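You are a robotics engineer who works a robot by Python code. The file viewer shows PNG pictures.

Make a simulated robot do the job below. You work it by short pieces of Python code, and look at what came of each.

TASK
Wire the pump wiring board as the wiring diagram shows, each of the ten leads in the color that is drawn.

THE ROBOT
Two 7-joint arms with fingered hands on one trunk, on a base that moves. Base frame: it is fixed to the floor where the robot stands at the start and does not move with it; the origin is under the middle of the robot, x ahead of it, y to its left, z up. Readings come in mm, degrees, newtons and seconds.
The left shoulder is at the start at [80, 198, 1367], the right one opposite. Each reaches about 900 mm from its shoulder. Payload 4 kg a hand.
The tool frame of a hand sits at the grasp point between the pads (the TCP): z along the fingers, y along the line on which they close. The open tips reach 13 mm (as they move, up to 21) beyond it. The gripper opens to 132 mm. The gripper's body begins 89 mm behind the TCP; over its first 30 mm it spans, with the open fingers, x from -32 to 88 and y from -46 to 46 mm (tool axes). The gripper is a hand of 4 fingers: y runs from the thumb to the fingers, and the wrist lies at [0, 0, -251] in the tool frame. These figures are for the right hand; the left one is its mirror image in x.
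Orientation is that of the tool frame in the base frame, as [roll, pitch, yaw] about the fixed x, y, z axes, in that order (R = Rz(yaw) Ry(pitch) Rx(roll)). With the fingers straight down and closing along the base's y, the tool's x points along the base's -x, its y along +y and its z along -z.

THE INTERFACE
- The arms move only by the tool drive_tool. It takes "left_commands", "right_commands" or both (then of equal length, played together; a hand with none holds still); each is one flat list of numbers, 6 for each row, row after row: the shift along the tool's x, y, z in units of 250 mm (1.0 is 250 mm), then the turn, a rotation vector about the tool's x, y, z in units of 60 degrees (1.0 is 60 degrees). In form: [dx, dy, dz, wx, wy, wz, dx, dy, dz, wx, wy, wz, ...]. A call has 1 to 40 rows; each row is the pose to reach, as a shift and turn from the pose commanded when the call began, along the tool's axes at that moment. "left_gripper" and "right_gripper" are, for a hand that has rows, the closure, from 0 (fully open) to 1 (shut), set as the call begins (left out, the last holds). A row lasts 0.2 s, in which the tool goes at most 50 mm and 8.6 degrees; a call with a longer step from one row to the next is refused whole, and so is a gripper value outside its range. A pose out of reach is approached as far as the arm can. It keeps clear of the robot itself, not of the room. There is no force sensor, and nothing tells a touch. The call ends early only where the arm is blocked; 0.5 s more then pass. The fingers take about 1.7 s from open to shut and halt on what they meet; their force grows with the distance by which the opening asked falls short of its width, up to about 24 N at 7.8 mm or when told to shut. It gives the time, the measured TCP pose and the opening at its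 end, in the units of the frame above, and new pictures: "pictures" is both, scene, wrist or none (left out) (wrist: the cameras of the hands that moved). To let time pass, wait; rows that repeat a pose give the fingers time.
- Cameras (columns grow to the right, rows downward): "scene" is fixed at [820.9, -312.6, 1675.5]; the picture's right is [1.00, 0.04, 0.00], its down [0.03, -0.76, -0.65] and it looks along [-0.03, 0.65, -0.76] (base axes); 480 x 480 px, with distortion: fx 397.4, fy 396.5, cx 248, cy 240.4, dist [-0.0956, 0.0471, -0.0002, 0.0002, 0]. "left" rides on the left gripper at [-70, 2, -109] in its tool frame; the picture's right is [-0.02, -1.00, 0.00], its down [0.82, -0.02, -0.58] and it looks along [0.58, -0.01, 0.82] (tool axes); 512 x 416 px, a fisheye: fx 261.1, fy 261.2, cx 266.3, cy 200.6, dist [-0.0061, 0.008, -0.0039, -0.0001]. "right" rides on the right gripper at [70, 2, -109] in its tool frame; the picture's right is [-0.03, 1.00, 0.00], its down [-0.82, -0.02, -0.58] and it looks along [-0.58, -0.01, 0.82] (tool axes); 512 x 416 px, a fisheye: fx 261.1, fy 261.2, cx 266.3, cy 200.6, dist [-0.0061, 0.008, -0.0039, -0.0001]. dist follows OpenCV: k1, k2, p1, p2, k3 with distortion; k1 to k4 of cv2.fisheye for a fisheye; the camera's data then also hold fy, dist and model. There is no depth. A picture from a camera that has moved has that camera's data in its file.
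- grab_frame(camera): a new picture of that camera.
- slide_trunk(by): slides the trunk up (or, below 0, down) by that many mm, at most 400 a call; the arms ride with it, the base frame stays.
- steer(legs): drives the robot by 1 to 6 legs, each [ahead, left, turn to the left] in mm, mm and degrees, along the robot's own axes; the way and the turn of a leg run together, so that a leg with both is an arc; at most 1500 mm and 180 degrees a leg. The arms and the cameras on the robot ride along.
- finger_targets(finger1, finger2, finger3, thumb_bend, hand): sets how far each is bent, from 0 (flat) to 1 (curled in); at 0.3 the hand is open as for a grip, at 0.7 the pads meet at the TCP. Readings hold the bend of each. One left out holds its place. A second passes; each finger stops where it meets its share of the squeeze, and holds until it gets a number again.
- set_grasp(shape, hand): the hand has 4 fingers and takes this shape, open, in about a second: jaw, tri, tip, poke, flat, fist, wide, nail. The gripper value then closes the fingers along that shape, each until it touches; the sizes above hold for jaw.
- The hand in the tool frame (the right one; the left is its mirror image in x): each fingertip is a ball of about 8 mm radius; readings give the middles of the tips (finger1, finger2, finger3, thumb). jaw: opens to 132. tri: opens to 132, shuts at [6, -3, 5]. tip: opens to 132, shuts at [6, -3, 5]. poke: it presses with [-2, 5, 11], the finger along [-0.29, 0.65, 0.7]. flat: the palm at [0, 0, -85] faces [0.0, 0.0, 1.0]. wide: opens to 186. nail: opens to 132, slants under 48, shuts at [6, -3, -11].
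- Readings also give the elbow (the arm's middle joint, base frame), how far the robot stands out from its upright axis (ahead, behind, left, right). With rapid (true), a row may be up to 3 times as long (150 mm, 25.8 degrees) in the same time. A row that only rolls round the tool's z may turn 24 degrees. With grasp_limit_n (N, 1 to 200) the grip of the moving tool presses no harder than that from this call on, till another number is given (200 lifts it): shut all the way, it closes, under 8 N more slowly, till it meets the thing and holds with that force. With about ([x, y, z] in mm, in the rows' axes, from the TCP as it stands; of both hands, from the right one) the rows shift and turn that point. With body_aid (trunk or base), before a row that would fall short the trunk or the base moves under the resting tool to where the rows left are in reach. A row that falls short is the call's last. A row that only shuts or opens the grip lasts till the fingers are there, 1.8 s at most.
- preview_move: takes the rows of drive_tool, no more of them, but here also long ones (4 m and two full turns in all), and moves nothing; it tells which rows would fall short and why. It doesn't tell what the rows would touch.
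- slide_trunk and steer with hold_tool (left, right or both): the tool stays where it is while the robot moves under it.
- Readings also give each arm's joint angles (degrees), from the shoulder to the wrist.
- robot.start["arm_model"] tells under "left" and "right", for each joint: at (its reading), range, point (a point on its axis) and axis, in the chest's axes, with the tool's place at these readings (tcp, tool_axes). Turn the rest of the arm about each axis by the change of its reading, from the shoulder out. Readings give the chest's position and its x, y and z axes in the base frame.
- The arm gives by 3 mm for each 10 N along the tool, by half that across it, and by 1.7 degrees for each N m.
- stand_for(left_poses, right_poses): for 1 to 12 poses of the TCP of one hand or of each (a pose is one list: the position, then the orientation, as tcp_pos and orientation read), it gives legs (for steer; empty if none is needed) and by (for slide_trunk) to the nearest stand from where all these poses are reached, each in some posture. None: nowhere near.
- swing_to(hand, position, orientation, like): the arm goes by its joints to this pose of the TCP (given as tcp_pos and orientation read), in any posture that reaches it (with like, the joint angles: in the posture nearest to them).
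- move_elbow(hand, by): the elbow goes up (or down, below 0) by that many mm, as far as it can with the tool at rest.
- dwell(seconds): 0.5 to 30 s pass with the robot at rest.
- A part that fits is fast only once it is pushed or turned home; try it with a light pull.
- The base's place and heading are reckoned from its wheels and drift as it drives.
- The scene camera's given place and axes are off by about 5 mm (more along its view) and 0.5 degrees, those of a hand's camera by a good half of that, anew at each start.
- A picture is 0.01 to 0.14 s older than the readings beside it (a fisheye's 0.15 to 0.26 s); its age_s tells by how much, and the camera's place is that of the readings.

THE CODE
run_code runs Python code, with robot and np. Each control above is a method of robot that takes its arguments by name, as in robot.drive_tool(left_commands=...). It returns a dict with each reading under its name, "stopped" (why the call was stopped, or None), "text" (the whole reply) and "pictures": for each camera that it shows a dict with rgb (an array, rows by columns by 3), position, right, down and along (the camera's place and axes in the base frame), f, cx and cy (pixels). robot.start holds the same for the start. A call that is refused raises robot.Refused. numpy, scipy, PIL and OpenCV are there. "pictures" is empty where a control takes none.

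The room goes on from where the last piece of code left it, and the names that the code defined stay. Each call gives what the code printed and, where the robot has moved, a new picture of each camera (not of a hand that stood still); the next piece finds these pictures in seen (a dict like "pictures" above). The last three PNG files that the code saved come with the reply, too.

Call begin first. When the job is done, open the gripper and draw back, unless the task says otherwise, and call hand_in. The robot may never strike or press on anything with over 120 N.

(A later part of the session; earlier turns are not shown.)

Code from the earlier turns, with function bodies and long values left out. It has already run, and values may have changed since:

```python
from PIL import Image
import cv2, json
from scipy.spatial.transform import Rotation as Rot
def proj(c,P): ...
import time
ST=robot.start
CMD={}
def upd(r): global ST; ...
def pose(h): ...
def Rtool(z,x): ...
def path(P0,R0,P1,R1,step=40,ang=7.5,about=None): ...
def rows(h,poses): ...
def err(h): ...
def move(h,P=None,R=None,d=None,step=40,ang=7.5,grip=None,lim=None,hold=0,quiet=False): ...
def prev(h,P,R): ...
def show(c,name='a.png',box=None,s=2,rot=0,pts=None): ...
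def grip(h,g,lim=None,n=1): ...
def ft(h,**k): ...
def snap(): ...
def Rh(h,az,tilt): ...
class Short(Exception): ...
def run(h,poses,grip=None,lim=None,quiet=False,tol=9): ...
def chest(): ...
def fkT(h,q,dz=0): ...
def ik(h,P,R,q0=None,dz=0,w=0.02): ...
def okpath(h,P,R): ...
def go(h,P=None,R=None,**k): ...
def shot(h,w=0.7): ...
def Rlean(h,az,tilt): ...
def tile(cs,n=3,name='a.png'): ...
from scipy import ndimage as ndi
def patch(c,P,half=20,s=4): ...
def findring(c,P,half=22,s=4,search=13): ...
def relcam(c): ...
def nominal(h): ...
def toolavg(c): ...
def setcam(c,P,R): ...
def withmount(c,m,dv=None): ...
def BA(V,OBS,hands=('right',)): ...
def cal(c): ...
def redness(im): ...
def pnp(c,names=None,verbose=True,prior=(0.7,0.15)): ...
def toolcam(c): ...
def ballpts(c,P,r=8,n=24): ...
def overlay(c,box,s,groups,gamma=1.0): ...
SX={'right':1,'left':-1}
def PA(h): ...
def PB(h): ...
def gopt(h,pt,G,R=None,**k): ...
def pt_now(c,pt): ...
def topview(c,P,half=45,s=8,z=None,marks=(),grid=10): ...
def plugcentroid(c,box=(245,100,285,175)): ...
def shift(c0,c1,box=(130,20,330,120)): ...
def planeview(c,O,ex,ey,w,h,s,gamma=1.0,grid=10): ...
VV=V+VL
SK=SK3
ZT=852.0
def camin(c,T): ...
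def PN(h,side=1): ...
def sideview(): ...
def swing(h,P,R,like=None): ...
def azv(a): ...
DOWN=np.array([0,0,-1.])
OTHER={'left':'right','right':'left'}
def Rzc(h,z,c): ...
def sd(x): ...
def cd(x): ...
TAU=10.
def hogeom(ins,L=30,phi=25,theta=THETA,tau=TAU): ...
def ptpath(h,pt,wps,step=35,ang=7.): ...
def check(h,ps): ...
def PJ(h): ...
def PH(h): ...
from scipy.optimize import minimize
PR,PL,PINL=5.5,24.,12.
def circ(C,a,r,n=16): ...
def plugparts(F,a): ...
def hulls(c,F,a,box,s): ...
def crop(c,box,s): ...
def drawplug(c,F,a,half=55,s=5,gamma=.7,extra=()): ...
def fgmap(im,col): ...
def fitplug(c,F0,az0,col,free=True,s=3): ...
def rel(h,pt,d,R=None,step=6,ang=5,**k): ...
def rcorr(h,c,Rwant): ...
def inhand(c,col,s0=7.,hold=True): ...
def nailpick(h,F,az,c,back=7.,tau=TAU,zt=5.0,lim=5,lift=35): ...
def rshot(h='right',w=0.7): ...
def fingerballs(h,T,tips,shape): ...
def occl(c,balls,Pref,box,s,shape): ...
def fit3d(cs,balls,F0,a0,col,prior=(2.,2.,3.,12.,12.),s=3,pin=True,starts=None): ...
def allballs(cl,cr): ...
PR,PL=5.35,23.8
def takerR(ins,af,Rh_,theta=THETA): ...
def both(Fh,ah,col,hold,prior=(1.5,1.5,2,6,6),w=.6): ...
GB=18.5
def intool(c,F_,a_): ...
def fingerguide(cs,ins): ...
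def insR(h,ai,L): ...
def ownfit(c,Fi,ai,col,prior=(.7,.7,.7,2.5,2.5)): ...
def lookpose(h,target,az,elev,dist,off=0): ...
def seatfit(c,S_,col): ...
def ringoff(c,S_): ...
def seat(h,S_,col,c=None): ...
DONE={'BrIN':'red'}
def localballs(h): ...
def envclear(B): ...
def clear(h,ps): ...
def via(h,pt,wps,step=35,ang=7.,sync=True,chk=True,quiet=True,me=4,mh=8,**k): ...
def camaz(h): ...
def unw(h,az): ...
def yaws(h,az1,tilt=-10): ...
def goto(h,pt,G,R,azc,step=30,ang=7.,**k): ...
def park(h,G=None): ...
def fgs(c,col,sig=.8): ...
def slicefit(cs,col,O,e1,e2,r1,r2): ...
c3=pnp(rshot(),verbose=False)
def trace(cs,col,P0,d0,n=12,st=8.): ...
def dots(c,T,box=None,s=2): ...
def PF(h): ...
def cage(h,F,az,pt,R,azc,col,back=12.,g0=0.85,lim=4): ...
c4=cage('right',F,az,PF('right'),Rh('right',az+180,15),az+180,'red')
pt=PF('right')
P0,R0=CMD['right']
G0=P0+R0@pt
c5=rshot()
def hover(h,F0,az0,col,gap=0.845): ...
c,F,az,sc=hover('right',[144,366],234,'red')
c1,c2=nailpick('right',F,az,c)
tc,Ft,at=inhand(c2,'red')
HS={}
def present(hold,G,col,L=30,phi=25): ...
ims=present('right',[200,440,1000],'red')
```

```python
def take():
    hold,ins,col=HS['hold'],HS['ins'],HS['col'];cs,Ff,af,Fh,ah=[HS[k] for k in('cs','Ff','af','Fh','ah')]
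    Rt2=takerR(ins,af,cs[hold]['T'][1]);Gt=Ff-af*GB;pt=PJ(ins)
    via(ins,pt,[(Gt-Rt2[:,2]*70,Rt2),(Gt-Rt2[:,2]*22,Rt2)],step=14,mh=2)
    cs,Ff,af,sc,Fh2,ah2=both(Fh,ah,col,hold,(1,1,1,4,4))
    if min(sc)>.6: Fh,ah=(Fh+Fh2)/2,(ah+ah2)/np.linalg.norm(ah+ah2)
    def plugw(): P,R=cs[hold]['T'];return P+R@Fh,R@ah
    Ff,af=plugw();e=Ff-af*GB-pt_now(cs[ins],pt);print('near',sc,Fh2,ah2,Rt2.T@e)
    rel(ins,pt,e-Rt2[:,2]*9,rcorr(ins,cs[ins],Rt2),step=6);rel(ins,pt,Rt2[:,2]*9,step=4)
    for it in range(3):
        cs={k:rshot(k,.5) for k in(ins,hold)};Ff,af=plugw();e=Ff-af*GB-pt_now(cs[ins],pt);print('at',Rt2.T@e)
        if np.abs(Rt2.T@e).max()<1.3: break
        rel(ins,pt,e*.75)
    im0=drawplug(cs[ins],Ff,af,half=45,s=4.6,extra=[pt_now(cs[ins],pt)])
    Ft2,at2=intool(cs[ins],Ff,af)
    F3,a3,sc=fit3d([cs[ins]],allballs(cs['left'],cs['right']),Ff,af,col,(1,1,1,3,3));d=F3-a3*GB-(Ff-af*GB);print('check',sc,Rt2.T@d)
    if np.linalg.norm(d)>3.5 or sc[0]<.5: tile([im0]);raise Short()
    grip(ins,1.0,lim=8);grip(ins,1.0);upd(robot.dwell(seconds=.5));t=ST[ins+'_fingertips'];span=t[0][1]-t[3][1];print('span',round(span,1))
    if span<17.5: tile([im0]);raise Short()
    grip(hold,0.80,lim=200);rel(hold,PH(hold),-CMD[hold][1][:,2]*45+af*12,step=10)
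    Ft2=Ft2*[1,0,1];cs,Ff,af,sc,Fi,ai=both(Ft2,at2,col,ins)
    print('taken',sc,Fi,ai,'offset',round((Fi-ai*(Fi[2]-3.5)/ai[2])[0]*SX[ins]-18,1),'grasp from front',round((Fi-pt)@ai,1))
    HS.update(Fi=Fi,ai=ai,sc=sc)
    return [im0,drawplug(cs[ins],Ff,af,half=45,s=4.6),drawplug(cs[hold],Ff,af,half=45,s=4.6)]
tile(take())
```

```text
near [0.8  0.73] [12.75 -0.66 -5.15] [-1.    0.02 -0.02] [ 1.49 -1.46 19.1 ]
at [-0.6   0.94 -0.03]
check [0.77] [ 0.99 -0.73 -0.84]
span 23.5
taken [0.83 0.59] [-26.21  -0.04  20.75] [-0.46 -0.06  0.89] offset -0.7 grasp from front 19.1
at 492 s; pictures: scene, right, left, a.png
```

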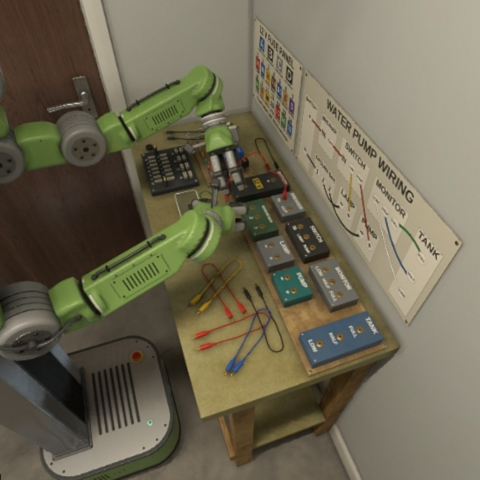

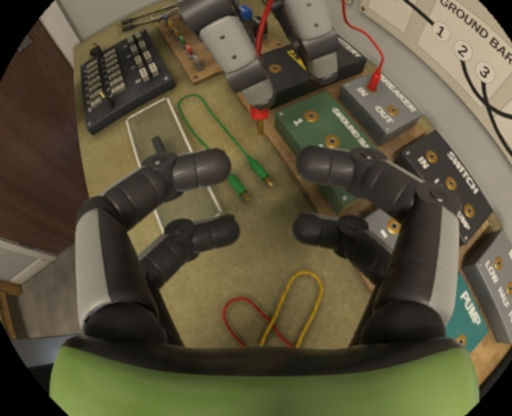

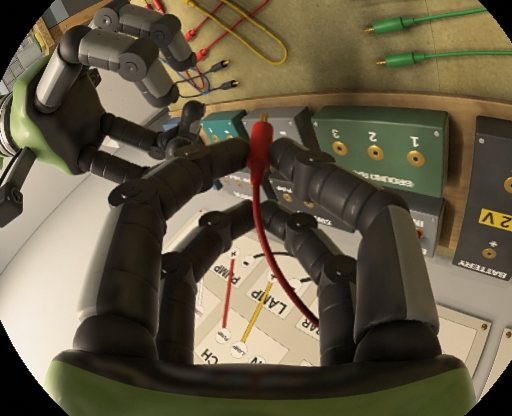

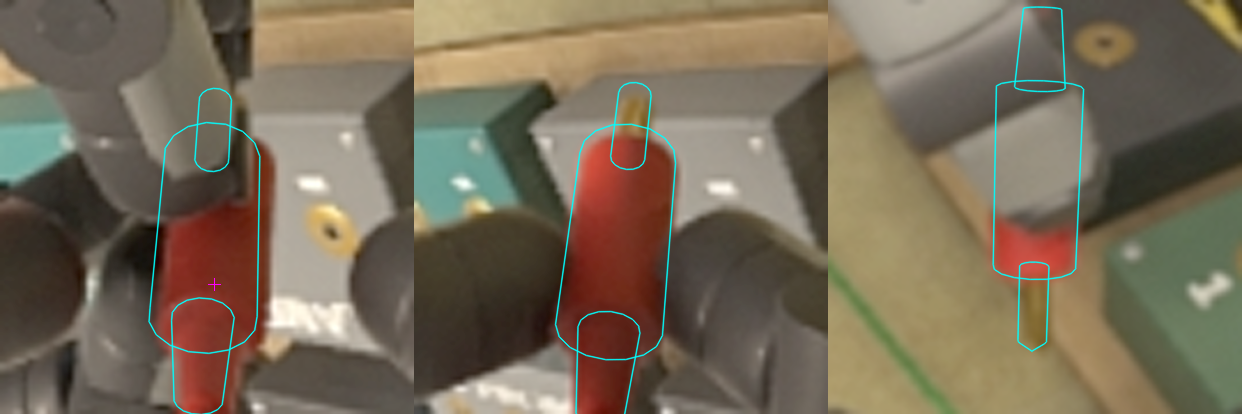

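```python
def contour(c,F,a):
    "silhouette points (3-D) and outward 3-D directions, with weights"
    v=F-a*10-c['position'];v/=np.linalg.norm(v);e=np.cross(a,v);e/=np.linalg.norm(e);f=np.cross(e,a)  # f: away from the camera
    f*=np.sign(f@v);front=1 if a@v<0 else -1;P=[];N=[];Wt=[]
    for sg in(1,-1):
        for t in np.linspace(1,PL-1,9): P.append(F-a*t+sg*e*PR);N.append(sg*e);Wt.append(1)
        for t in np.linspace(PL+5,PL+9,3): P.append(F-a*t+sg*e*(3.1-.08*(t-PL)));N.append(sg*e);Wt.append(.7)
        for t in np.linspace(6 if front<0 else 2,10,4): P.append(F+a*t+sg*e*1.85);N.append(sg*e);Wt.append(1)
    for t in np.radians([25,40,55,68,80,100,112,125,140,155]):
        r=np.cos(t)*e+np.sin(t)*f*front;P.append(F+r*PR*.97);N.append(np.cos(t)*e+np.sin(t)*a);Wt.append(1.2)
    for t in np.radians([20,35,50,130,145,160]):
        r=np.cos(t)*e-np.sin(t)*f*front;P.append(F-a*PL+r*PR*.97);N.append(np.cos(t)*e-np.sin(t)*a);Wt.append(1.5)
    u=a-v*(a@v);u/=np.linalg.norm(u)
    for t in np.radians([40,65,90,115,140]):
        r=np.cos(t)*e+np.sin(t)*u;P.append(F+a*(PINL-1.8)+r*1.8);N.append(r);Wt.append(1.3)
    return np.array(P),np.array(N),np.array(Wt)
def feat(c,sig=.5):
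    f=ndi.gaussian_filter(c['rgb'].astype(float),(sig,sig,0))+12;L=np.log(f);m=L.mean(-1,keepdims=True)
    return np.concatenate([(L-m)*2.,m*.8],-1)
def edgefit(cs,balls,F0,a0,prior=(1.5,1.5,1.5,4,4),soff=.9,ref=None,con=None):
    "cs[0] is the reference view; the others may be off by a small shift. con: (point, direction, sd) keeps the axis near a point"
    e1=np.cross(a0,[1,0.1,0.2]);e1/=np.linalg.norm(e1);e2=np.cross(a0,e1);fs=[feat(c) for c in cs];vis=[]
    for c in cs:
        P,N,Wt=contour(c,F0,a0);d=P-c['position'];D=np.linalg.norm(d,axis=1);d/=D[:,None];ok=np.ones(len(P),bool)
        if balls is not None:
            q=balls[:,:3]-c['position'];t=d@q.T;dist=np.sqrt(np.maximum((q**2).sum(1)[None]-t**2,0))
            ok=~((dist<balls[None,:,3]-.5)&(t<D[:,None]+3)&(t>0)).any(1)
        vis.append(ok)
    def un(x):
        a=a0+np.tan(np.radians(x[3]))*e1+np.tan(np.radians(x[4]))*e2;a/=np.linalg.norm(a)
        return F0-a0*10+x[0]*e1+x[1]*e2+x[2]*a0+a*10,a
    def score(x,i):
        F,a=un(x);c=cs[i]
        if i: F=F+x[3+2*i]*c['right']+x[4+2*i]*c['down']
        P,N,Wt=contour(c,F,a);uv=proj(c,P);n=proj(c,P+N*.3)-uv;n/=np.linalg.norm(n,axis=1)[:,None]
        g=lambda q:np.stack([ndi.map_coordinates(fs[i][...,k],[q[:,1],q[:,0]],order=1) for k in range(4)],-1)
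        d=np.linalg.norm(g(uv+n*.8)-g(uv-n*.8),axis=1);return (np.sqrt(d+.02)*Wt*vis[i]).sum(),(Wt*vis[i]).sum()
    def cost(x):
        t=-sum(score(x,i)[0] for i in range(len(cs)))*1.2+.5*np.sum((x[:5]/np.array(prior))**2)+.5*np.sum((x[5:]/soff)**2)
        if con is not None:
            F,a=un(x);q=con[0]-F;q=q-a*(q@a);t+=.5*(q@con[1]/con[2])**2
        return t
    n=3+2*len(cs);sc_=np.r_[prior,[soff]*(n-5)];rng=np.random.default_rng(1)
    c0=sorted([np.zeros(n)]+[rng.normal(size=n)*sc_*.7 for _ in range(150)],key=cost)[:3];best=None
    for x in c0:
        for st in(.5,.2):
            r=minimize(cost,x,method='Nelder-Mead',options=dict(initial_simplex=np.r_[[x],x+np.diag(sc_*st)],xatol=.04,fatol=1e-3,maxfev=220));x=r.x
        if best is None or r.fun<best.fun: best=r
    x=best.x;return (*un(x),np.round([score(x,i)[0]/max(score(x,i)[1],1) for i in range(len(cs))],2),x[5:])
def refine(ins,Fi,ai,two=True,prior=(1.5,1.5,1.5,4,4),cs=None):
    if cs is None: cs={k:rshot(k,.5) for k in((ins,OTHER[ins]) if two else (ins,))}
    c=cs[ins];T=c['T'];views=[toolcam(c)]+([camin(cs[OTHER[ins]],T)] if two else [])
    balls=fingerballs(ins,(np.zeros(3),np.eye(3)),c['tips'][ins],c['shape'][ins])
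    F,a,sc,off=edgefit(views,balls,Fi,ai,prior,con=(PJ(ins),np.array([1.,0,0]),1.5))
    print('refined',F,a,sc,off,'tip',F+a*PINL);return F,a,views,off
t0=time.time();Fi,ai,views,off=refine('left',HS['Fi'],HS['ai']);print(time.time()-t0)
tile([drawplug(views[0],Fi,ai,half=45,s=6),drawplug(views[1],Fi+off[0]*views[1]['right']+off[1]*views[1]['down'],ai,half=45,s=6)])
```

```text
refined [-24.82  -0.19  20.59] [-0.39 -0.07  0.92] [0.89 0.66] [-1.1   0.63] tip [-29.48  -1.    31.62]
6.588859796524048
at 493 s; pictures: scene, a.png
```

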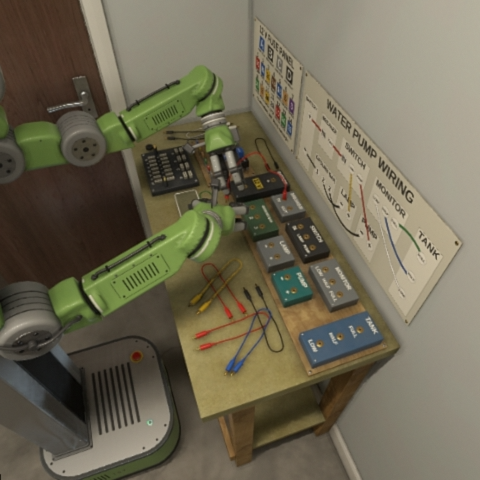

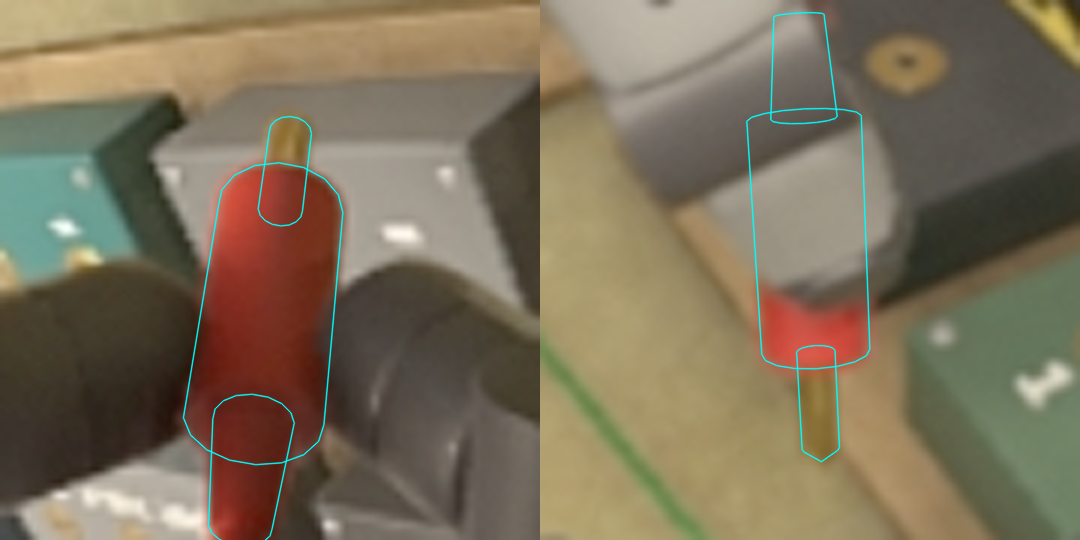

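```python
def ringoff(c,S_,full=False):
    im,g=patch(c,S_,13,6);f=im.astype(float);y=(np.minimum(f[...,0],f[...,1]*1.35)-f[...,2])/(f.sum(-1)/3+30)
    d=c['position']-S_;a0=np.arctan2(d[1],d[0]);ang=a0+np.radians(np.linspace(-105,105,43) if not full else np.linspace(-150,150,60))
    def val(x,r):
        n=x[0]+r*np.cos(ang);u=x[1]+r*np.sin(ang);return ndi.map_coordinates(y,[(13-n)*6,(13-u)*6],order=1)
    cost=lambda x:-(val(x,x[2]-.8)-val(x,x[2]+.8)).mean()+0.02*(x[2]-8.1)**2
    x=min([np.array([i,j,8.1]) for i in np.arange(-3,3.1,1) for j in np.arange(-3,3.1,1)],key=cost)
    x=minimize(cost,x,method='Nelder-Mead',options=dict(initial_simplex=np.r_[[x],x+np.eye(3)*.5],xatol=.02,fatol=1e-5)).x
    return np.r_[x[:2],0],x[2],-cost(x)
def locate(h,S_,full=True):
    c=pnp(rshot(h,.6),[k for k in SK if k not in DONE],verbose=False);o,r,q=ringoff(c,S_,full)
    if q<.15: print('weak ring',o,r,q);o=o*0
    return c,S_+o
def away(hold,back=60):
    P0,R0=pose(hold);G0=P0+R0@PH(hold);z=R0[:,2]*[1,1,0];z/=np.linalg.norm(z)
    G1=G0-z*back+[0,0,20];G1[0]=max(G1[0],90);via(hold,PH(hold),[(G1,None)],mh=0);park(hold)
def approach(name,Fi,ai,L=None,wp=()):
    ins=HS['ins'];L=SX[ins]*HS['L'] if L is None else L;S_=SK[name];tip=Fi+ai*PINL;Ri=insR(ins,ai,L)
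    P0,R0=pose(ins);G0=P0+R0@tip
    via(ins,tip,[(w_,Ri) for w_ in wp]+[(np.r_[(G0[:2]+S_[:2])/2,max(G0[2],975)],Ri),(S_+[0,0,60],Ri),(S_+[0,0,14],Ri)],step=15,ang=5,me=0)
    c,S2=locate(ins,S_);Fi,ai,views,_=refine(ins,Fi,ai,False,(.6,.8,.6,2,2),{ins:c})
    HS.update(name=name,Fi=Fi,ai=ai,Li=L,c=c,S2=S2);P,R=c['T'];print('hover',P+R@(Fi+ai*PINL)-S2,R@ai)
    return drawplug(c,P+R@Fi,R@ai,half=50,s=4.2,extra=[S2])
def enter(bias=0.3):
    ins,name,Fi,ai,L,c,S2=[HS[k] for k in('ins','name','Fi','ai','Li','c','S2')];S_=SK[name];tip=Fi+ai*PINL;Ri=insR(ins,ai,L)
    for it in range(5):
        P,R=c['T'];tz=5 if it==0 else 2;e=S2+[0,0,tz]+azv(L)*bias-(P+R@tip)
        if it>1 and np.linalg.norm(e[:2])<.55 and abs(e[2])<1.3: break
        rel(ins,tip,e*(1 if it<2 else .8),rcorr(ins,c,Ri) if it==0 else None,step=3);c,S2=locate(ins,S_,it==0)
    P,R=c['T'];d=P+R@tip-S2;print('over',d);im0=drawplug(c,P+R@Fi,R@ai,half=40,s=5.2,extra=[S2]);z0=CMD[ins][0][2]-d[2]
    rel(ins,tip,[0,0,-4.2-d[2]],step=1.5);c,S2=locate(ins,S_,False);P,R=c['T'];d2=P+R@tip-S2
    F2,a2,_,_=refine(ins,Fi,ai,False,(1,1,1.5,3,3),{ins:c});d3=P+R@(F2+a2*PINL)-S2;print('entered: by hand',d2,'by plug',d3)
    HS.update(c=c,S2=S2,z0=z0,d3=d3)
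    return [im0,drawplug(c,P+R@Fi,R@ai,half=40,s=5.2,extra=[S2])]
away('right')
ims=[approach('B+',Fi,ai)];ims+=enter();tile(ims)
```

```text
refined [-25.38   0.11  20.53] [-0.41 -0.05  0.91] [0.95] [] tip [-30.31  -0.45  31.46]
hover [-1.49  0.09 13.55] [-0.03 -0.01 -1.  ]
over [ 0.5  -0.25  2.13]
refined [-24.62  -0.25  20.77] [-0.38 -0.07  0.92] [0.9] [] tip [-29.21  -1.1   31.82]
entered: by hand [-0.18 -0.41 -3.74] by plug [ 1.14 -0.27 -3.65]
at 511 s; pictures: scene, right, left, a.png
```

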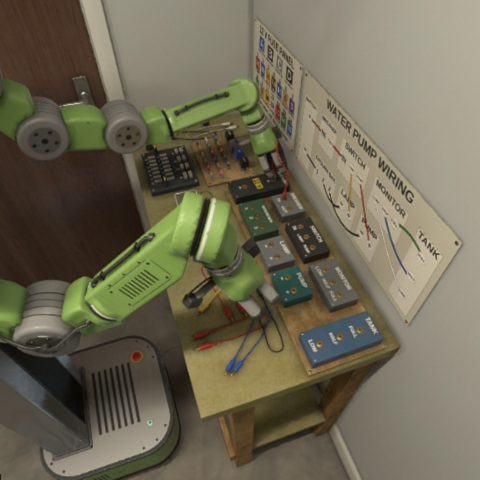

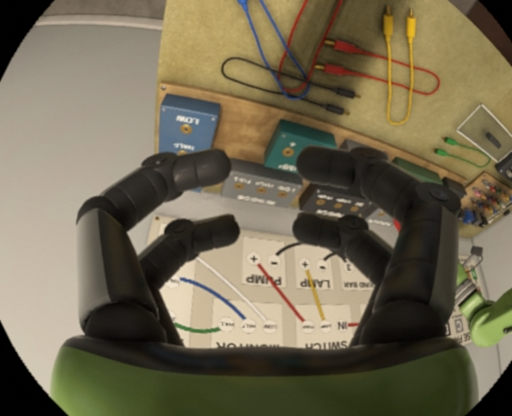

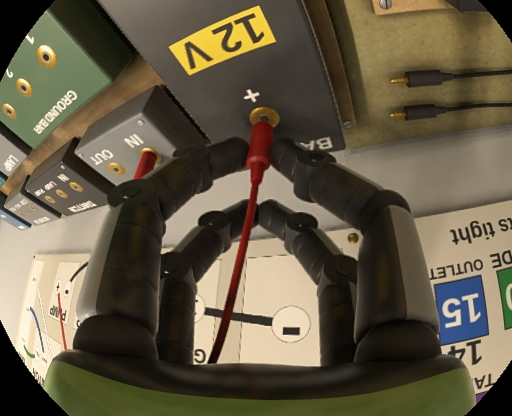

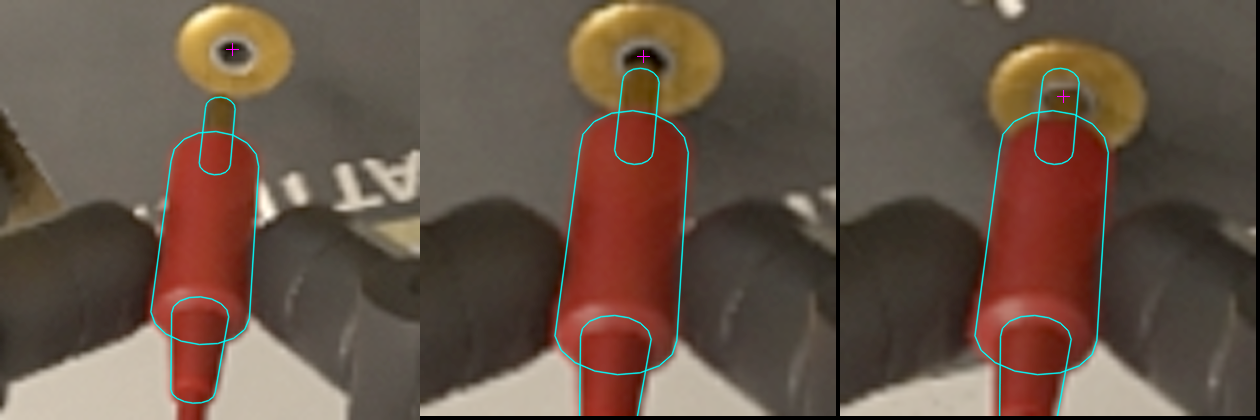

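```python
def seat(h,name):
    c,S2=locate(h,SK[name],False);tc=c
    balls=fingerballs(h,c['T'],c['tips'][h],c['shape'][h]);fs=feat(c)
    def un(x):
        a=np.array([-np.tan(np.radians(x[1])),-np.tan(np.radians(x[2])),-1]);a/=np.linalg.norm(a);return S2+[x[3],x[4],0]-a*x[0],a
    P,N,Wt=contour(c,S2,DOWN);keep=P[:,2]>S2[2]-1
    def cost(x):
        P,N,Wt=contour(c,*un(x));uv=proj(c,P);n=proj(c,P+N*.3)-uv;n/=np.linalg.norm(n,axis=1)[:,None]
        g=lambda q:np.stack([ndi.map_coordinates(fs[...,k],[q[:,1],q[:,0]],order=1) for k in range(4)],-1)
        d=np.linalg.norm(g(uv+n*.8)-g(uv-n*.8),axis=1);return -(np.sqrt(d+.02)*Wt*keep).sum()*1.2+.5*((x[1]/2.5)**2+(x[2]/2.5)**2+(x[3]/.3)**2+(x[4]/.3)**2)
    best=None
    for x in sorted([np.array([z,i,j,0,0.]) for z in np.arange(-.5,10,1.) for i in(-3,0,3) for j in(-3,0,3)],key=cost)[:2]:
        r=minimize(cost,x,method='Nelder-Mead',options=dict(initial_simplex=np.r_[[x],x+np.diag([.6,1.5,1.5,.2,.2])],xatol=.03,fatol=1e-3,maxfev=250))
        if best is None or r.fun<best.fun: best=r
    x=best.x;print('seat',name,'proud %.1f tilt %.0f %.0f'%tuple(x[:3]),round(-best.fun,1));return c,S2,x
def push(first=True,rounds=3,extra=11):
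    ins,name=HS['ins'],HS['name'];pt=PJ(ins);ims=[]
    if first:
        grip(ins,1.0,lim=200,n=3);rel(ins,pt,[0,0,-(PINL+HS['d3'][2])-8],step=1.5,tol=20);upd(robot.dwell(seconds=.5));e=err(ins)[0][2]
        rel(ins,pt,[0,0,np.clip(e-1.5,0,12)],step=3,tol=20);grip(ins,0.87,lim=200);c,S2,x=seat(ins,name);ims.append(drawplug(c,S2,DOWN,half=40,s=5.2))
    else: c,S2,x=seat(ins,name)
    DONE[name]=HS['col']
    for i in range(rounds):
        rel(ins,pt,S2+[0,0,max(x[0],0)+19]-pt_now(c,pt),step=3)
        grip(ins,1.0,lim=200);grip(ins,1.0)
        rel(ins,pt,[0,0,-extra-max(x[0],0)],step=1.5,tol=22);upd(robot.dwell(seconds=.7));e=err(ins)[0][2]
        rel(ins,pt,[0,0,np.clip(e-1.5,0,14)],step=3,tol=22);grip(ins,0.87,lim=200);c,S2,x=seat(ins,name);print('gave',round(e,1))
        if x[0]<0.6: break
    ims.append(drawplug(c,S2,DOWN,half=40,s=5.2));HS['proud']=x[0];return ims
def leave(up=130):
    ins=HS['ins'];z=CMD[ins][1][:,2];rel(ins,PJ(ins),-z*28,step=8);grip(ins,0.62,lim=200);rel(ins,PJ(ins),-z*(up-28),step=10)
tile(push())
```

```text
seat B+ proud 0.8 tilt -2 -0 46.2
seat B+ proud 0.7 tilt -2 -0 47.2
gave 10.4
seat B+ proud 0.8 tilt 0 1 46.4
gave 5.4
seat B+ proud 1.5 tilt 0 1 47.3
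gave 4.7
at 542 s; pictures: scene, left, a.png
```

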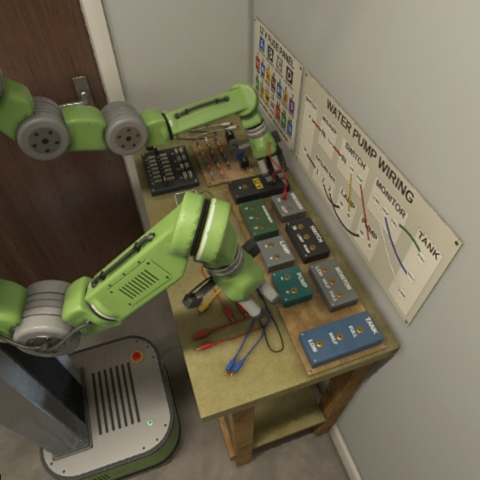

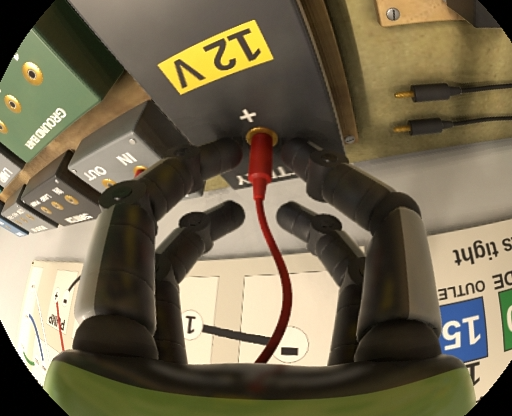

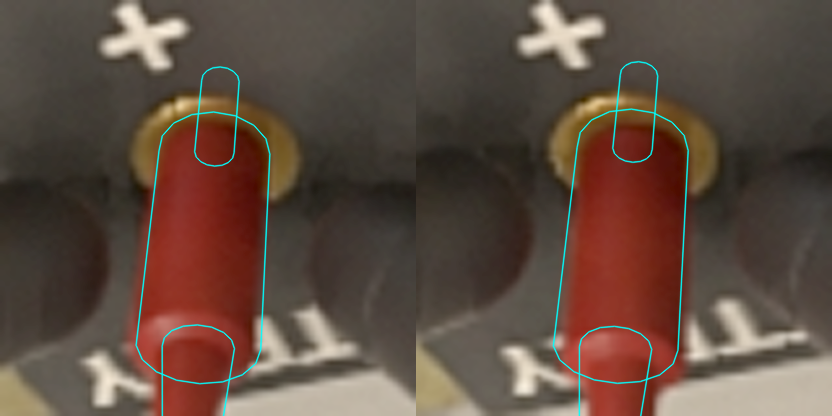

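```python
ins='left';pt=PJ(ins);ims=[]
c,S2,x=seat(ins,'B+');print(pt_now(c,pt)-S2)
rel(ins,pt,S2+[0,0,20]-pt_now(c,pt),step=3)
def st(tag):
    c,S2,x=seat(ins,'B+');t=ST[ins+'_fingertips'];print(tag,pt_now(c,pt)-S2,'err',err(ins)[0],'span',round(t[0][1]-t[3][1],1));ims.append(drawplug(c,S2,DOWN,half=40,s=4.5))
st('open')
grip(ins,1.0,lim=200);grip(ins,1.0);st('shut')
rel(ins,pt,[0,0,-5],step=1.5,tol=22);st('-5')
rel(ins,pt,[0,0,-5],step=1.5,tol=22);st('-10')
tile(ims,4)
```

```text
seat B+ proud 1.4 tilt 0 1 47.4
[-1.27  1.26 12.58]
seat B+ proud 1.7 tilt -1 2 47.8
open [-0.28  0.15 21.2 ] err [-1.37  1.33  1.78] span 33.9
seat B+ proud 2.1 tilt -0 -1 35.6
shut [-0.24  0.51 20.62] err [-0.98  2.04  0.78] span 19.1
seat B+ proud 2.4 tilt -0 -1 36.6
-5 [ 0.05  0.04 20.4 ] err [-0.72  1.61  5.28] span 19.1
seat B+ proud 2.7 tilt -0 0 36.7
-10 [ 1.36  0.18 19.31] err [1.95 1.28 8.18] span 19.1
at 550 s; pictures: scene, left, a.png
```

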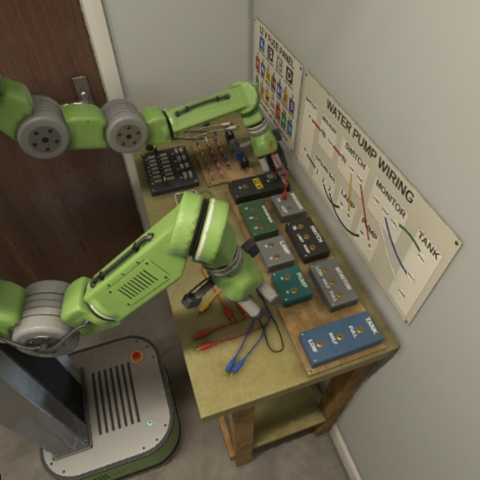

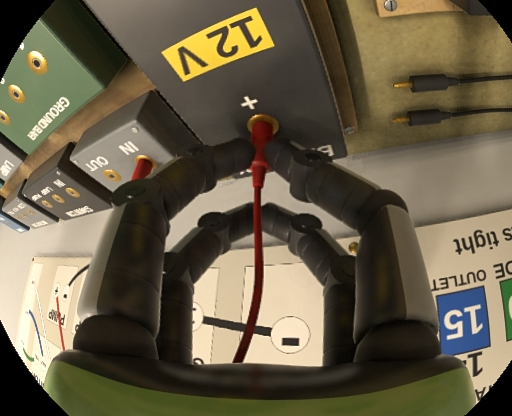

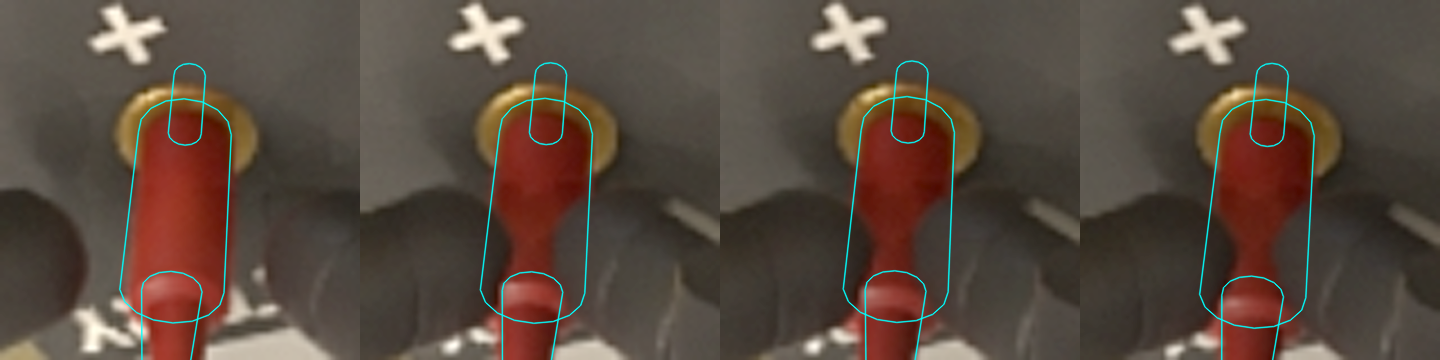

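```python
def wiggle(h,r=1.4,turns=2,down=0.,n=6,tol=22,centre=(0,0)):
    P0,R0=CMD[h];ps=[];N=turns*n
    for k in range(1,N+1):
        a_=2*np.pi*k/n;ps.append((P0+[centre[0]+r*np.cos(a_),centre[1]+r*np.sin(a_),-down*k/N],R0))
    ps+=[(P0+[centre[0],centre[1],-down],R0)]*2;run(h,ps,quiet=True,tol=tol)
ims=[]
wiggle(ins,1.6,2);st('wiggled')
rel(ins,pt,[0,0,max(err(ins)[0][2]-4,0)],step=3,tol=22);grip(ins,0.87,lim=200);st('open')
tile(ims,4)
```

```text
seat B+ proud 2.0 tilt 0 0 36.7
wiggled [ 0.55  0.51 18.72] err [0.79 1.86 7.38] span 18.5
seat B+ proud 1.5 tilt 0 -0 47.3
open [ 0.66 -0.15 13.87] err [-1.38  2.63 -0.7 ] span 34.5
at 557 s; pictures: scene, left, a.png
```

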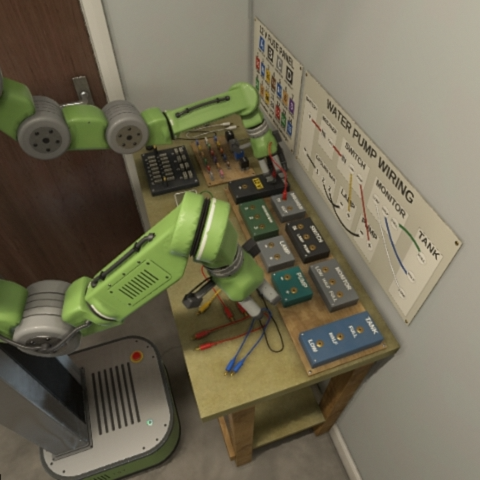

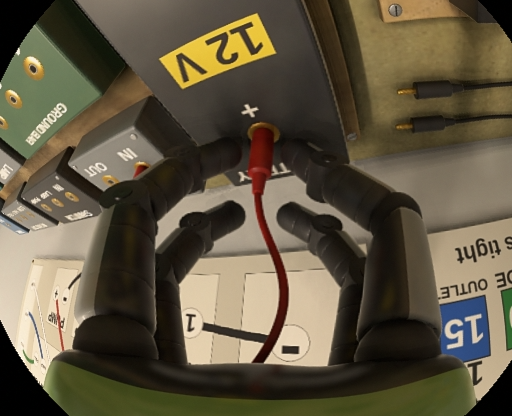

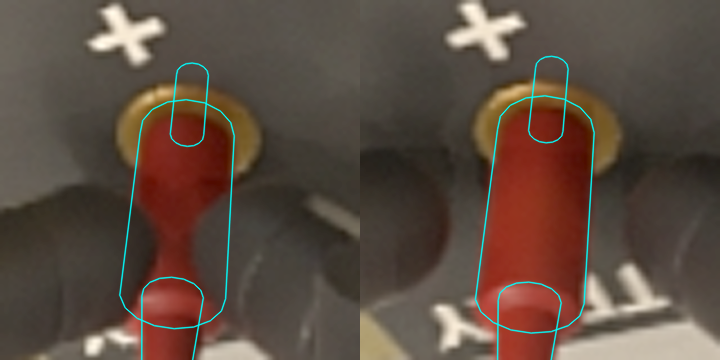

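```python
print(S2-SK['B+'],ringoff(c,SK['B+']))
leave(150)
def seatmv(cs,name,verbose=True):
    S2=SK[name];fs=[feat(c) for c in cs]
    def un(x):
        a=np.array([-np.tan(np.radians(x[1])),-np.tan(np.radians(x[2])),-1]);a/=np.linalg.norm(a);return S2+[x[3],x[4],0]-a*x[0],a
    keep=[contour(c,S2,DOWN)[0][:,2]>S2[2]-1 for c in cs]
    def cost(x):
        t=0
        for c,f_,kp in zip(cs,fs,keep):
            P,N,Wt=contour(c,*un(x));uv=proj(c,P);n=proj(c,P+N*.3)-uv;n/=np.linalg.norm(n,axis=1)[:,None]
            g=lambda q:np.stack([ndi.map_coordinates(f_[...,k],[q[:,1],q[:,0]],order=1) for k in range(4)],-1)
            t-=(np.sqrt(np.linalg.norm(g(uv+n*.8)-g(uv-n*.8),axis=1)+.02)*Wt*kp).sum()*1.2
        return t+.5*((x[1]/3)**2+(x[2]/3)**2+(x[3]/.3)**2+(x[4]/.3)**2)
    best=None
    for x in sorted([np.array([z,i,j,0,0.]) for z in np.arange(-.5,8,1.) for i in(-3,0,3) for j in(-3,0,3)],key=cost)[:2]:
        r=minimize(cost,x,method='Nelder-Mead',options=dict(initial_simplex=np.r_[[x],x+np.diag([.6,1.5,1.5,.2,.2])],xatol=.03,fatol=1e-3,maxfev=250))
        if best is None or r.fun<best.fun: best=r
    if verbose: print(name,'proud %.1f tilt %.0f %.0f shift %.1f %.1f'%tuple(best.x),round(-best.fun/len(cs),1))
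    return best.x
free=lambda:[k for k in SK if k not in DONE]
grip('left',0.2,lim=200)
cs=[]
for G_,L_ in [([270,600,1010],-30),([265,560,955],-15),([275,480,955],20)]:
    via('left',PJ('left'),[(G_,Rlean('left',L_,15))],step=20);cs.append(pnp(rshot('left'),free(),prior=(1,.2)))
for k in('BrIN','B+'):
    for c in cs[1:]: seatmv([c],k)
    seatmv(cs[1:],k)
tile([drawplug(c,SK[k],DOWN,half=30,s=6.5) for c in cs[1:] for k in('BrIN','B+')],4)
```

```text
[-1.28  0.17  0.  ] (array([-1.28,  0.17,  0.  ]), np.float64(8.179649918513624), np.float64(0.3796028886261171))
pnp ['B-', 'G1'] [ 1.07  0.32  0.56 -0.01 -0.07  0.02] res 0.07
pnp ['B-', 'G1'] [ 0.9   0.74  0.13  0.02 -0.03  0.03] res 0.03
pnp ['B-', 'BrOUT', 'SwL', 'G1', 'G2', 'G3', 'L-', 'L+'] [ 0.57 -0.08  0.66  0.04  0.03 -0.01] res 0.09
BrIN proud 0.1 tilt -1 -0 shift -0.0 -0.0 52.9
BrIN proud -0.6 tilt -0 -0 shift 0.0 -0.0 51.7
BrIN proud -0.1 tilt -1 -0 shift 0.0 -0.1 52.2
B+ proud 0.4 tilt -0 -1 shift 0.0 -0.1 53.5
B+ proud 0.2 tilt 1 -1 shift -0.0 0.0 51.2
B+ proud 0.3 tilt 0 -1 shift 0.0 -0.1 52.4
at 570 s; pictures: scene, left, a.png
```

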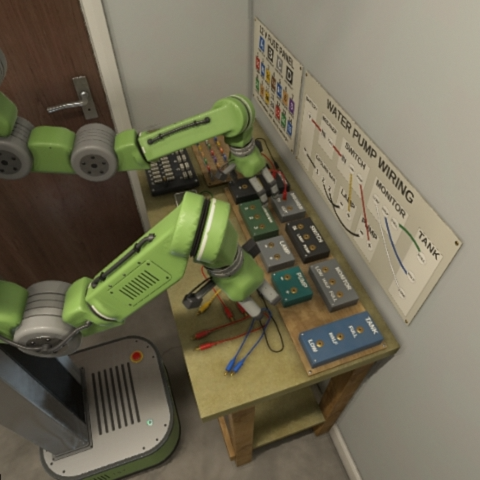

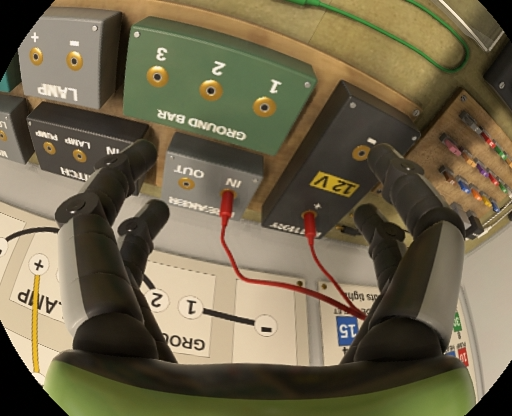

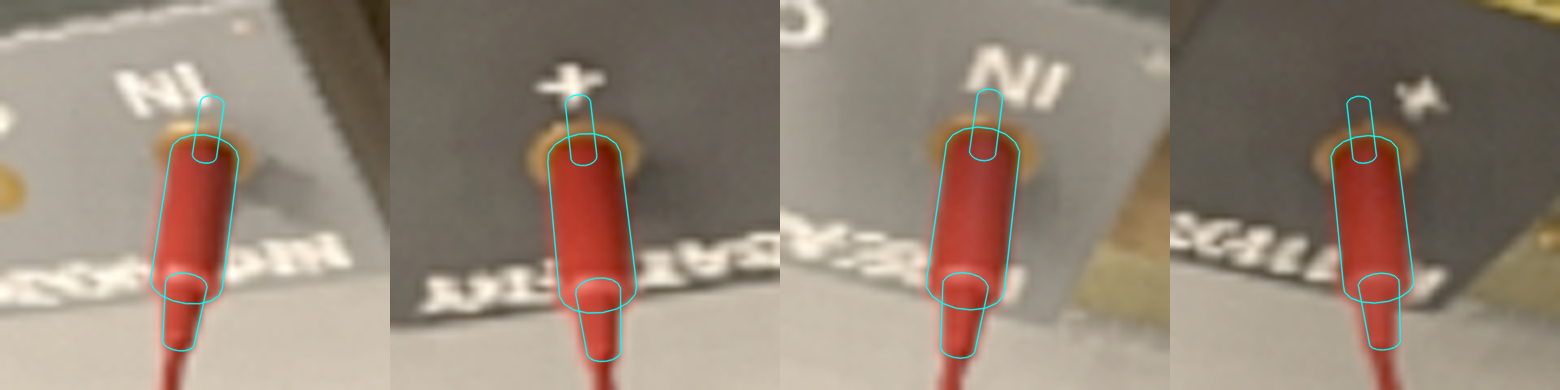

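```python
_D=dict(DONE);VC=[]
for v in VV:
    c=cal(v);c['tips']={k:np.array([[18*SX[k],74,5],[-18*SX[k],74,5],[-18*SX[k],-74,5],[18*SX[k],-74,5]]) for k in SX};c['shape']={k:'jaw' for k in SX}
    VC.append(pnp(c,verbose=False))
ZB=SK['G1'][2]-0.4;MS=4;MX=(240,435,0,630)
def mgrid_():
    u,v=np.meshgrid(np.arange(int((MX[3]-MX[2])*MS)),np.arange(int((MX[1]-MX[0])*MS)))
    return np.stack([MX[1]-v/MS,MX[3]-u/MS,np.full(u.shape,ZB)],-1)
def handmask(c,extra=3):
    h=c['hand'];M=np.zeros(c['rgb'].shape[:2],np.uint8)
    for b in fingerballs(h,c['T'],c['tips'][h],c['shape'][h]):
        d=np.linalg.norm(b[:3]-c['position']);uv=proj(c,b[:3]);cv2.circle(M,(int(uv[0]),int(uv[1])),int((b[3]+extra)/d*261*1.1),1,-1)
    M[325:]=1;yy,xx=np.mgrid[:416,:512];M[np.hypot(xx-266,yy-200)>275]=1;M[:3]=1;M[:,:3]=1;M[:,-3:]=1
    return M
PM=mgrid_();acc=np.zeros(PM.shape);wt=np.zeros(PM.shape[:2])
for c in VC:
    uv=proj(c,PM.reshape(-1,3)).astype(np.float32).reshape(*PM.shape[:2],2)
    im=cv2.remap(c['rgb'],uv[...,0],uv[...,1],cv2.INTER_CUBIC).astype(float)
    ok=cv2.remap(1-handmask(c,5),uv[...,0],uv[...,1],cv2.INTER_NEAREST).astype(np.uint8)
    d=PM-c['position'];D=np.linalg.norm(d,axis=-1);w_=(-d[...,2]/D/D**2*3e4)**5*np.clip(cv2.distanceTransform(ok,cv2.DIST_L2,3)/40,0,1)**2
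    acc+=im*w_[...,None];wt+=w_
MAP=(acc/np.maximum(wt,1e-12)[...,None]).astype(np.uint8)
im=cv2.resize(MAP,None,fx=.62,fy=.62,interpolation=cv2.INTER_AREA)
for n_ in range(250,435,25): cv2.putText(im,str(n_),(0,int((MX[1]-n_)*MS*.62)+4),0,.4,(255,255,255),1);cv2.line(im,(28,int((MX[1]-n_)*MS*.62)),(40,int((MX[1]-n_)*MS*.62)),(255,255,255))
for u_ in range(0,630,25): cv2.putText(im,str(u_),(int((MX[3]-u_)*MS*.62)-12,22),0,.4,(255,255,255),1);cv2.line(im,(int((MX[3]-u_)*MS*.62),0),(int((MX[3]-u_)*MS*.62),10),(255,255,255))
Image.fromarray(im).save('a.png')
```

```text
at 570 s; pictures: a.png
```

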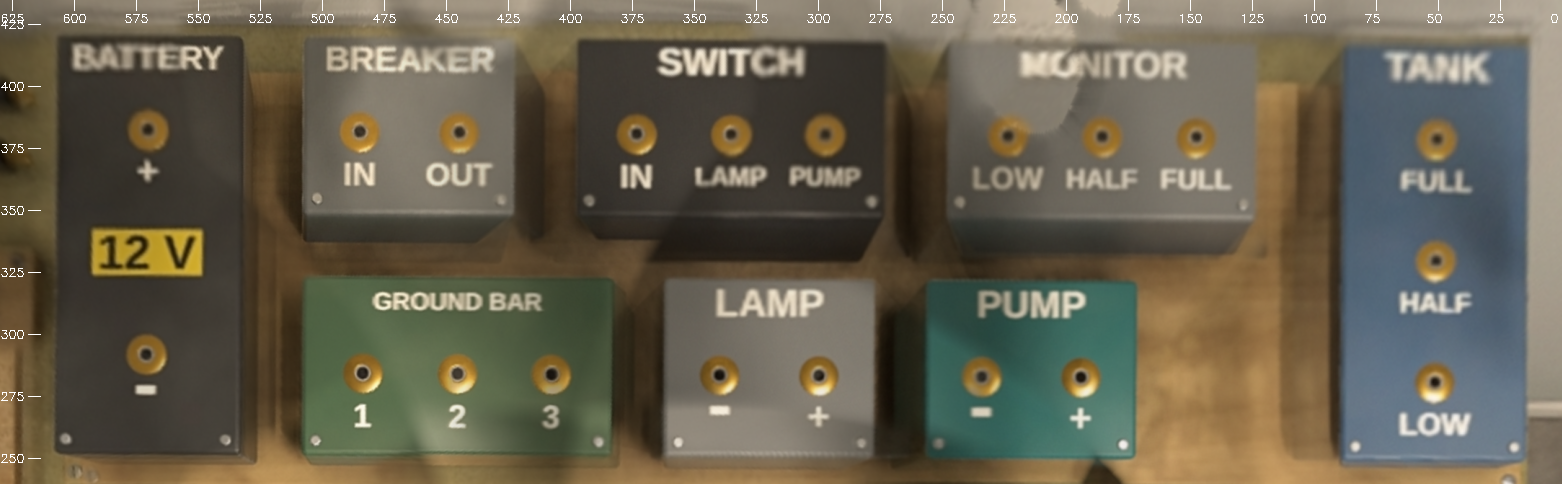

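```python
MAPB=MAP[...,2].astype(np.float32)
def register(c,name,plugs=(),rad=45,sr=4.):
    S=SK[name];img=ndi.gaussian_filter(c['rgb'][...,2].astype(np.float32),.3);M=handmask(c,2)
    for F,a in list(plugs)+[(SK[k],DOWN) for k in DONE]:
        if (F-c['position'])@c['along']>30:
            for q in plugparts(F,a)[:2]: cv2.fillConvexPoly(M,cv2.convexHull(proj(c,q).astype(np.int32)),1);
    M=cv2.dilate(M,np.ones((5,5),np.uint8));sets=[]
    for k,Q in SK.items():
        if np.linalg.norm(Q-S)>rad: continue
        hw=17 if k[0] in 'STM' or k=='BrOUT' else 10
        A,B=np.meshgrid(np.arange(-24,-9,.5),np.arange(-hw,hw+.1,.5));P=np.c_[Q[0]+A.ravel(),Q[1]+B.ravel(),np.full(A.size,ZB)]
        uv=proj(c,P);ok=ndi.map_coordinates(1-M,[uv[:,1],uv[:,0]],order=0)>0
        if ok.mean()<.6: continue
        P=P[ok];t=ndi.map_coordinates(MAPB,[(MX[1]-P[:,0])*MS,(MX[3]-P[:,1])*MS],order=1)
        sets.append((P,(t-t.mean())/t.std(),2. if k==name else 1.))
    if not sets: return S,0.
    def sc(x):
        t=0
        for P,T_,w_ in sets:
            uv=proj(c,P+[x[0],x[1],0]);v=ndi.map_coordinates(img,[uv[:,1],uv[:,0]],order=1);t+=w_*np.mean(T_*(v-v.mean()))/(v.std()+1e-6)
        return -t/sum(s_[2] for s_ in sets)
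    x=min([np.array([i,j]) for i in np.arange(-sr,sr+.1,1) for j in np.arange(-sr,sr+.1,1)],key=sc)
    r=minimize(sc,x,method='Nelder-Mead',options=dict(initial_simplex=np.r_[[x],x+np.eye(2)*.5],xatol=.02,fatol=1e-5))
    return S+[r.x[0],r.x[1],0],-r.fun
for c in cs[1:]+[HS['c']]:
    for k in('BrIN','B+'):
        S2,q=register(c,k);print(k,S2-SK[k],round(q,2))
def locate(h,name,plug=None):
    c=pnp(rshot(h,.6),free(),verbose=False);P,R=c['T']
    S2,q=register(c,name,[] if plug is None else [(P+R@plug[0],R@plug[1])])
    if q<.6: print('weak label match',S2-SK[name],q);S2=SK[name]
    return c,S2
def seat(h,name):
    c,S2=locate(h,name);k0=SK[name];SK[name]=S2
    try: x=seatmv([c],name)
    finally: SK[name]=k0
    return c,S2,x
def approach(name,Fi,ai,L=None,wp=()):
    ins=HS['ins'];L=SX[ins]*HS['L'] if L is None else L;S_=SK[name];tip=Fi+ai*PINL;Ri=insR(ins,ai,L)
    P0,R0=pose(ins);G0=P0+R0@tip
    via(ins,tip,[(w_,Ri) for w_ in wp]+[(np.r_[(G0[:2]+S_[:2])/2,max(G0[2],975)],Ri),(S_+[0,0,60],Ri),(S_+[0,0,14],Ri)],step=15,ang=5,me=0)
    c,S2=locate(ins,name,(Fi,ai));Fi,ai,views,_=refine(ins,Fi,ai,False,(.6,.8,.6,2,2),{ins:c})
    HS.update(name=name,Fi=Fi,ai=ai,Li=L,c=c,S2=S2);P,R=c['T'];print('hover',P+R@(Fi+ai*PINL)-S2,R@ai)
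    return drawplug(c,P+R@Fi,R@ai,half=50,s=4.2,extra=[S2])
def enter(bias=0.2):
    ins,name,Fi,ai,L,c,S2=[HS[k] for k in('ins','name','Fi','ai','Li','c','S2')];tip=Fi+ai*PINL;Ri=insR(ins,ai,L)
    for it in range(5):
        P,R=c['T'];tz=5 if it==0 else 2;e=S2+[0,0,tz]+azv(L)*bias-(P+R@tip)
        if it>1 and np.linalg.norm(e[:2])<.55 and abs(e[2])<1.3: break
        rel(ins,tip,e*(1 if it<2 else .8),rcorr(ins,c,Ri) if it==0 else None,step=3);c,S2=locate(ins,name,(Fi,ai))
    P,R=c['T'];d=P+R@tip-S2;print('over',d);im0=drawplug(c,P+R@Fi,R@ai,half=40,s=5.2,extra=[S2])
    rel(ins,tip,[0,0,-4.2-d[2]],step=1.5);c,S2=locate(ins,name,(Fi,ai));P,R=c['T'];d2=P+R@tip-S2
    F2,a2,_,_=refine(ins,Fi,ai,False,(1,1,1.5,3,3),{ins:c});d3=P+R@(F2+a2*PINL)-S2;print('entered: by hand',d2,'by plug',d3)
    HS.update(c=c,S2=S2,d3=d3,d2=d2)
    return [im0,drawplug(c,P+R@Fi,R@ai,half=40,s=5.2,extra=[S2])]
def push(first=True,rounds=2,extra=10):
    ins,name=HS['ins'],HS['name'];pt=PJ(ins);DONE[name]=HS['col']
    def press(d):
        rel(ins,pt,[0,0,-d+2],step=1.5,tol=22);wiggle(ins,1.2,2,2.);e=err(ins)[0][2]
        rel(ins,pt,[0,0,np.clip(e-3,0,14)],step=3,tol=22);grip(ins,0.87,lim=200);print('gave',round(e,1));return seat(ins,name)
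    if first: grip(ins,1.0,lim=200,n=3);c,S2,x=press(PINL+HS['d3'][2]+9)
    else: c,S2,x=seat(ins,name)
    for i in range(rounds):
        if x[0]<0.55: break
        for j in range(2):
            e=S2+[0,0,max(x[0],0)+19]+azv(HS['Li'])*.3-pt_now(c,pt)
            if j and np.linalg.norm(e[:2])<.6: break
            rel(ins,pt,e,step=3);c,S2=locate(ins,name)
        grip(ins,1.0,lim=200);grip(ins,1.0);c,S2,x=press(extra+max(x[0],0))
    HS['proud']=x[0];return [drawplug(c,S2,DOWN,half=40,s=5.2)]
park('left')
```

```text
BrIN [ 0.22 -0.48  0.  ] 0.88
B+ [ 0.12 -0.4   0.  ] 0.97
BrIN [0.3  0.29 0.  ] 0.9
B+ [0.06 0.51 0.  ] 0.94
BrIN [-0.16 -0.68  0.  ] 0.93
B+ [-0.55 -0.14  0.  ] 0.95
at 572 s; pictures: scene, left
```

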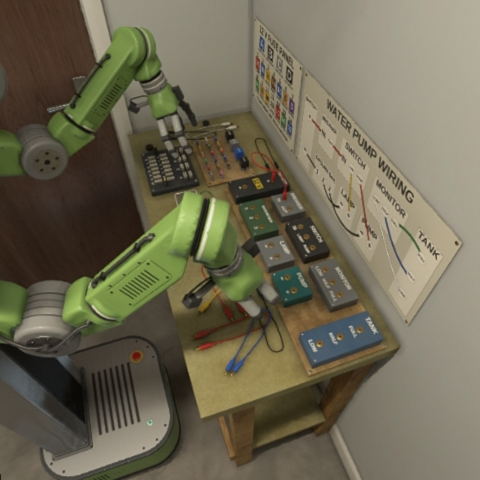

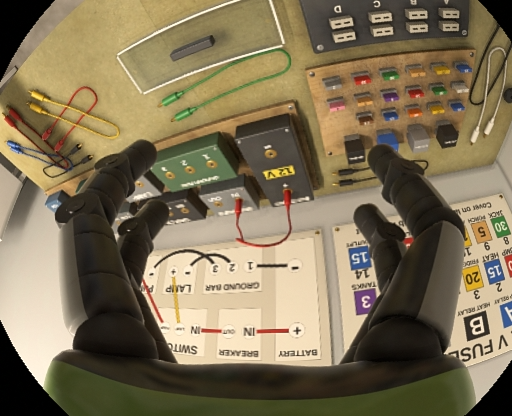

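```python
def look(h,G,az=180,tilt=-5):
    if ST[h+'_finger_gap']<60: grip(h,0.3,lim=200)
    goto(h,PJ(h),G,Rh(h,az,tilt),az);return pnp(rshot(h),free(),verbose=False)
def slide(h,F,az,col,d,daz=0.,near=True,g0=0.86):
    "cage the plug with the jaw and slide it by d; near: camera-side pair (camera over the cord), else the far pair"
    pt=PJ(h) if near else PF(h);tilt=-15 if near else 15
    c=cage(h,F,az,pt,Rh(h,az+180,tilt),az+180,col,g0=g0);P0,R0=CMD[h];G0=P0+R0@pt
    d=np.atleast_2d(d);wps=[(G0+[q[0],q[1],.5],Rh(h,az+180+daz*(i+1)/len(d),tilt)) for i,q in enumerate(d)]
    via(h,pt,wps,step=7,ang=5,sync=False,me=-4);grip(h,0.85,lim=200);rel(h,pt,[0,0,45],step=10)
    return np.r_[(F-azv(az)*12)[:2]+d[-1]+azv(az+daz)[:2]*12,F[2]],az+daz
c=look('right',[90,250,950])
Fa,aza,sc=fitplug(c,np.array([45,259]),208,'yellow');print(Fa,aza,sc)
Fb,azb,sc=fitplug(c,np.array([62,234]),208,'yellow');print(Fb,azb,sc)
F,az=slide('right',Fa,aza,'yellow',[8,42],-12)
c,F,az,sc=hover('right',F,az,'yellow')
assert sc>0.7
c1,c2=nailpick('right',F,az,c)
tc,Ft,at=inhand(c2,'yellow')
tile([drawplug(c,F,azv(az),half=45,s=4),drawplug(tc,Ft,at,half=45,s=4)])
```

```text
[ 50.34 260.91 857.35] 212.20538749192522 0.8984312950191288
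[ 63.56 234.42 857.35] 210.1924187608534 0.8979828382598185
cage [-1.33 -0.67  0.32] [[17.8, 9.8, 4.3], [-19.1, 3.7, 5.1], [-18.0, -7.5, 5.1], [18.3, -7.7, 4.4]]
plug [ 56.53 302.76 857.35] 199.6 0.83
above [-0.05 -0.69  0.49] down [ 0.25  0.55 -0.6 ]
span 22.6 -> 22.6
at 607 s; pictures: scene, right, a.png
```

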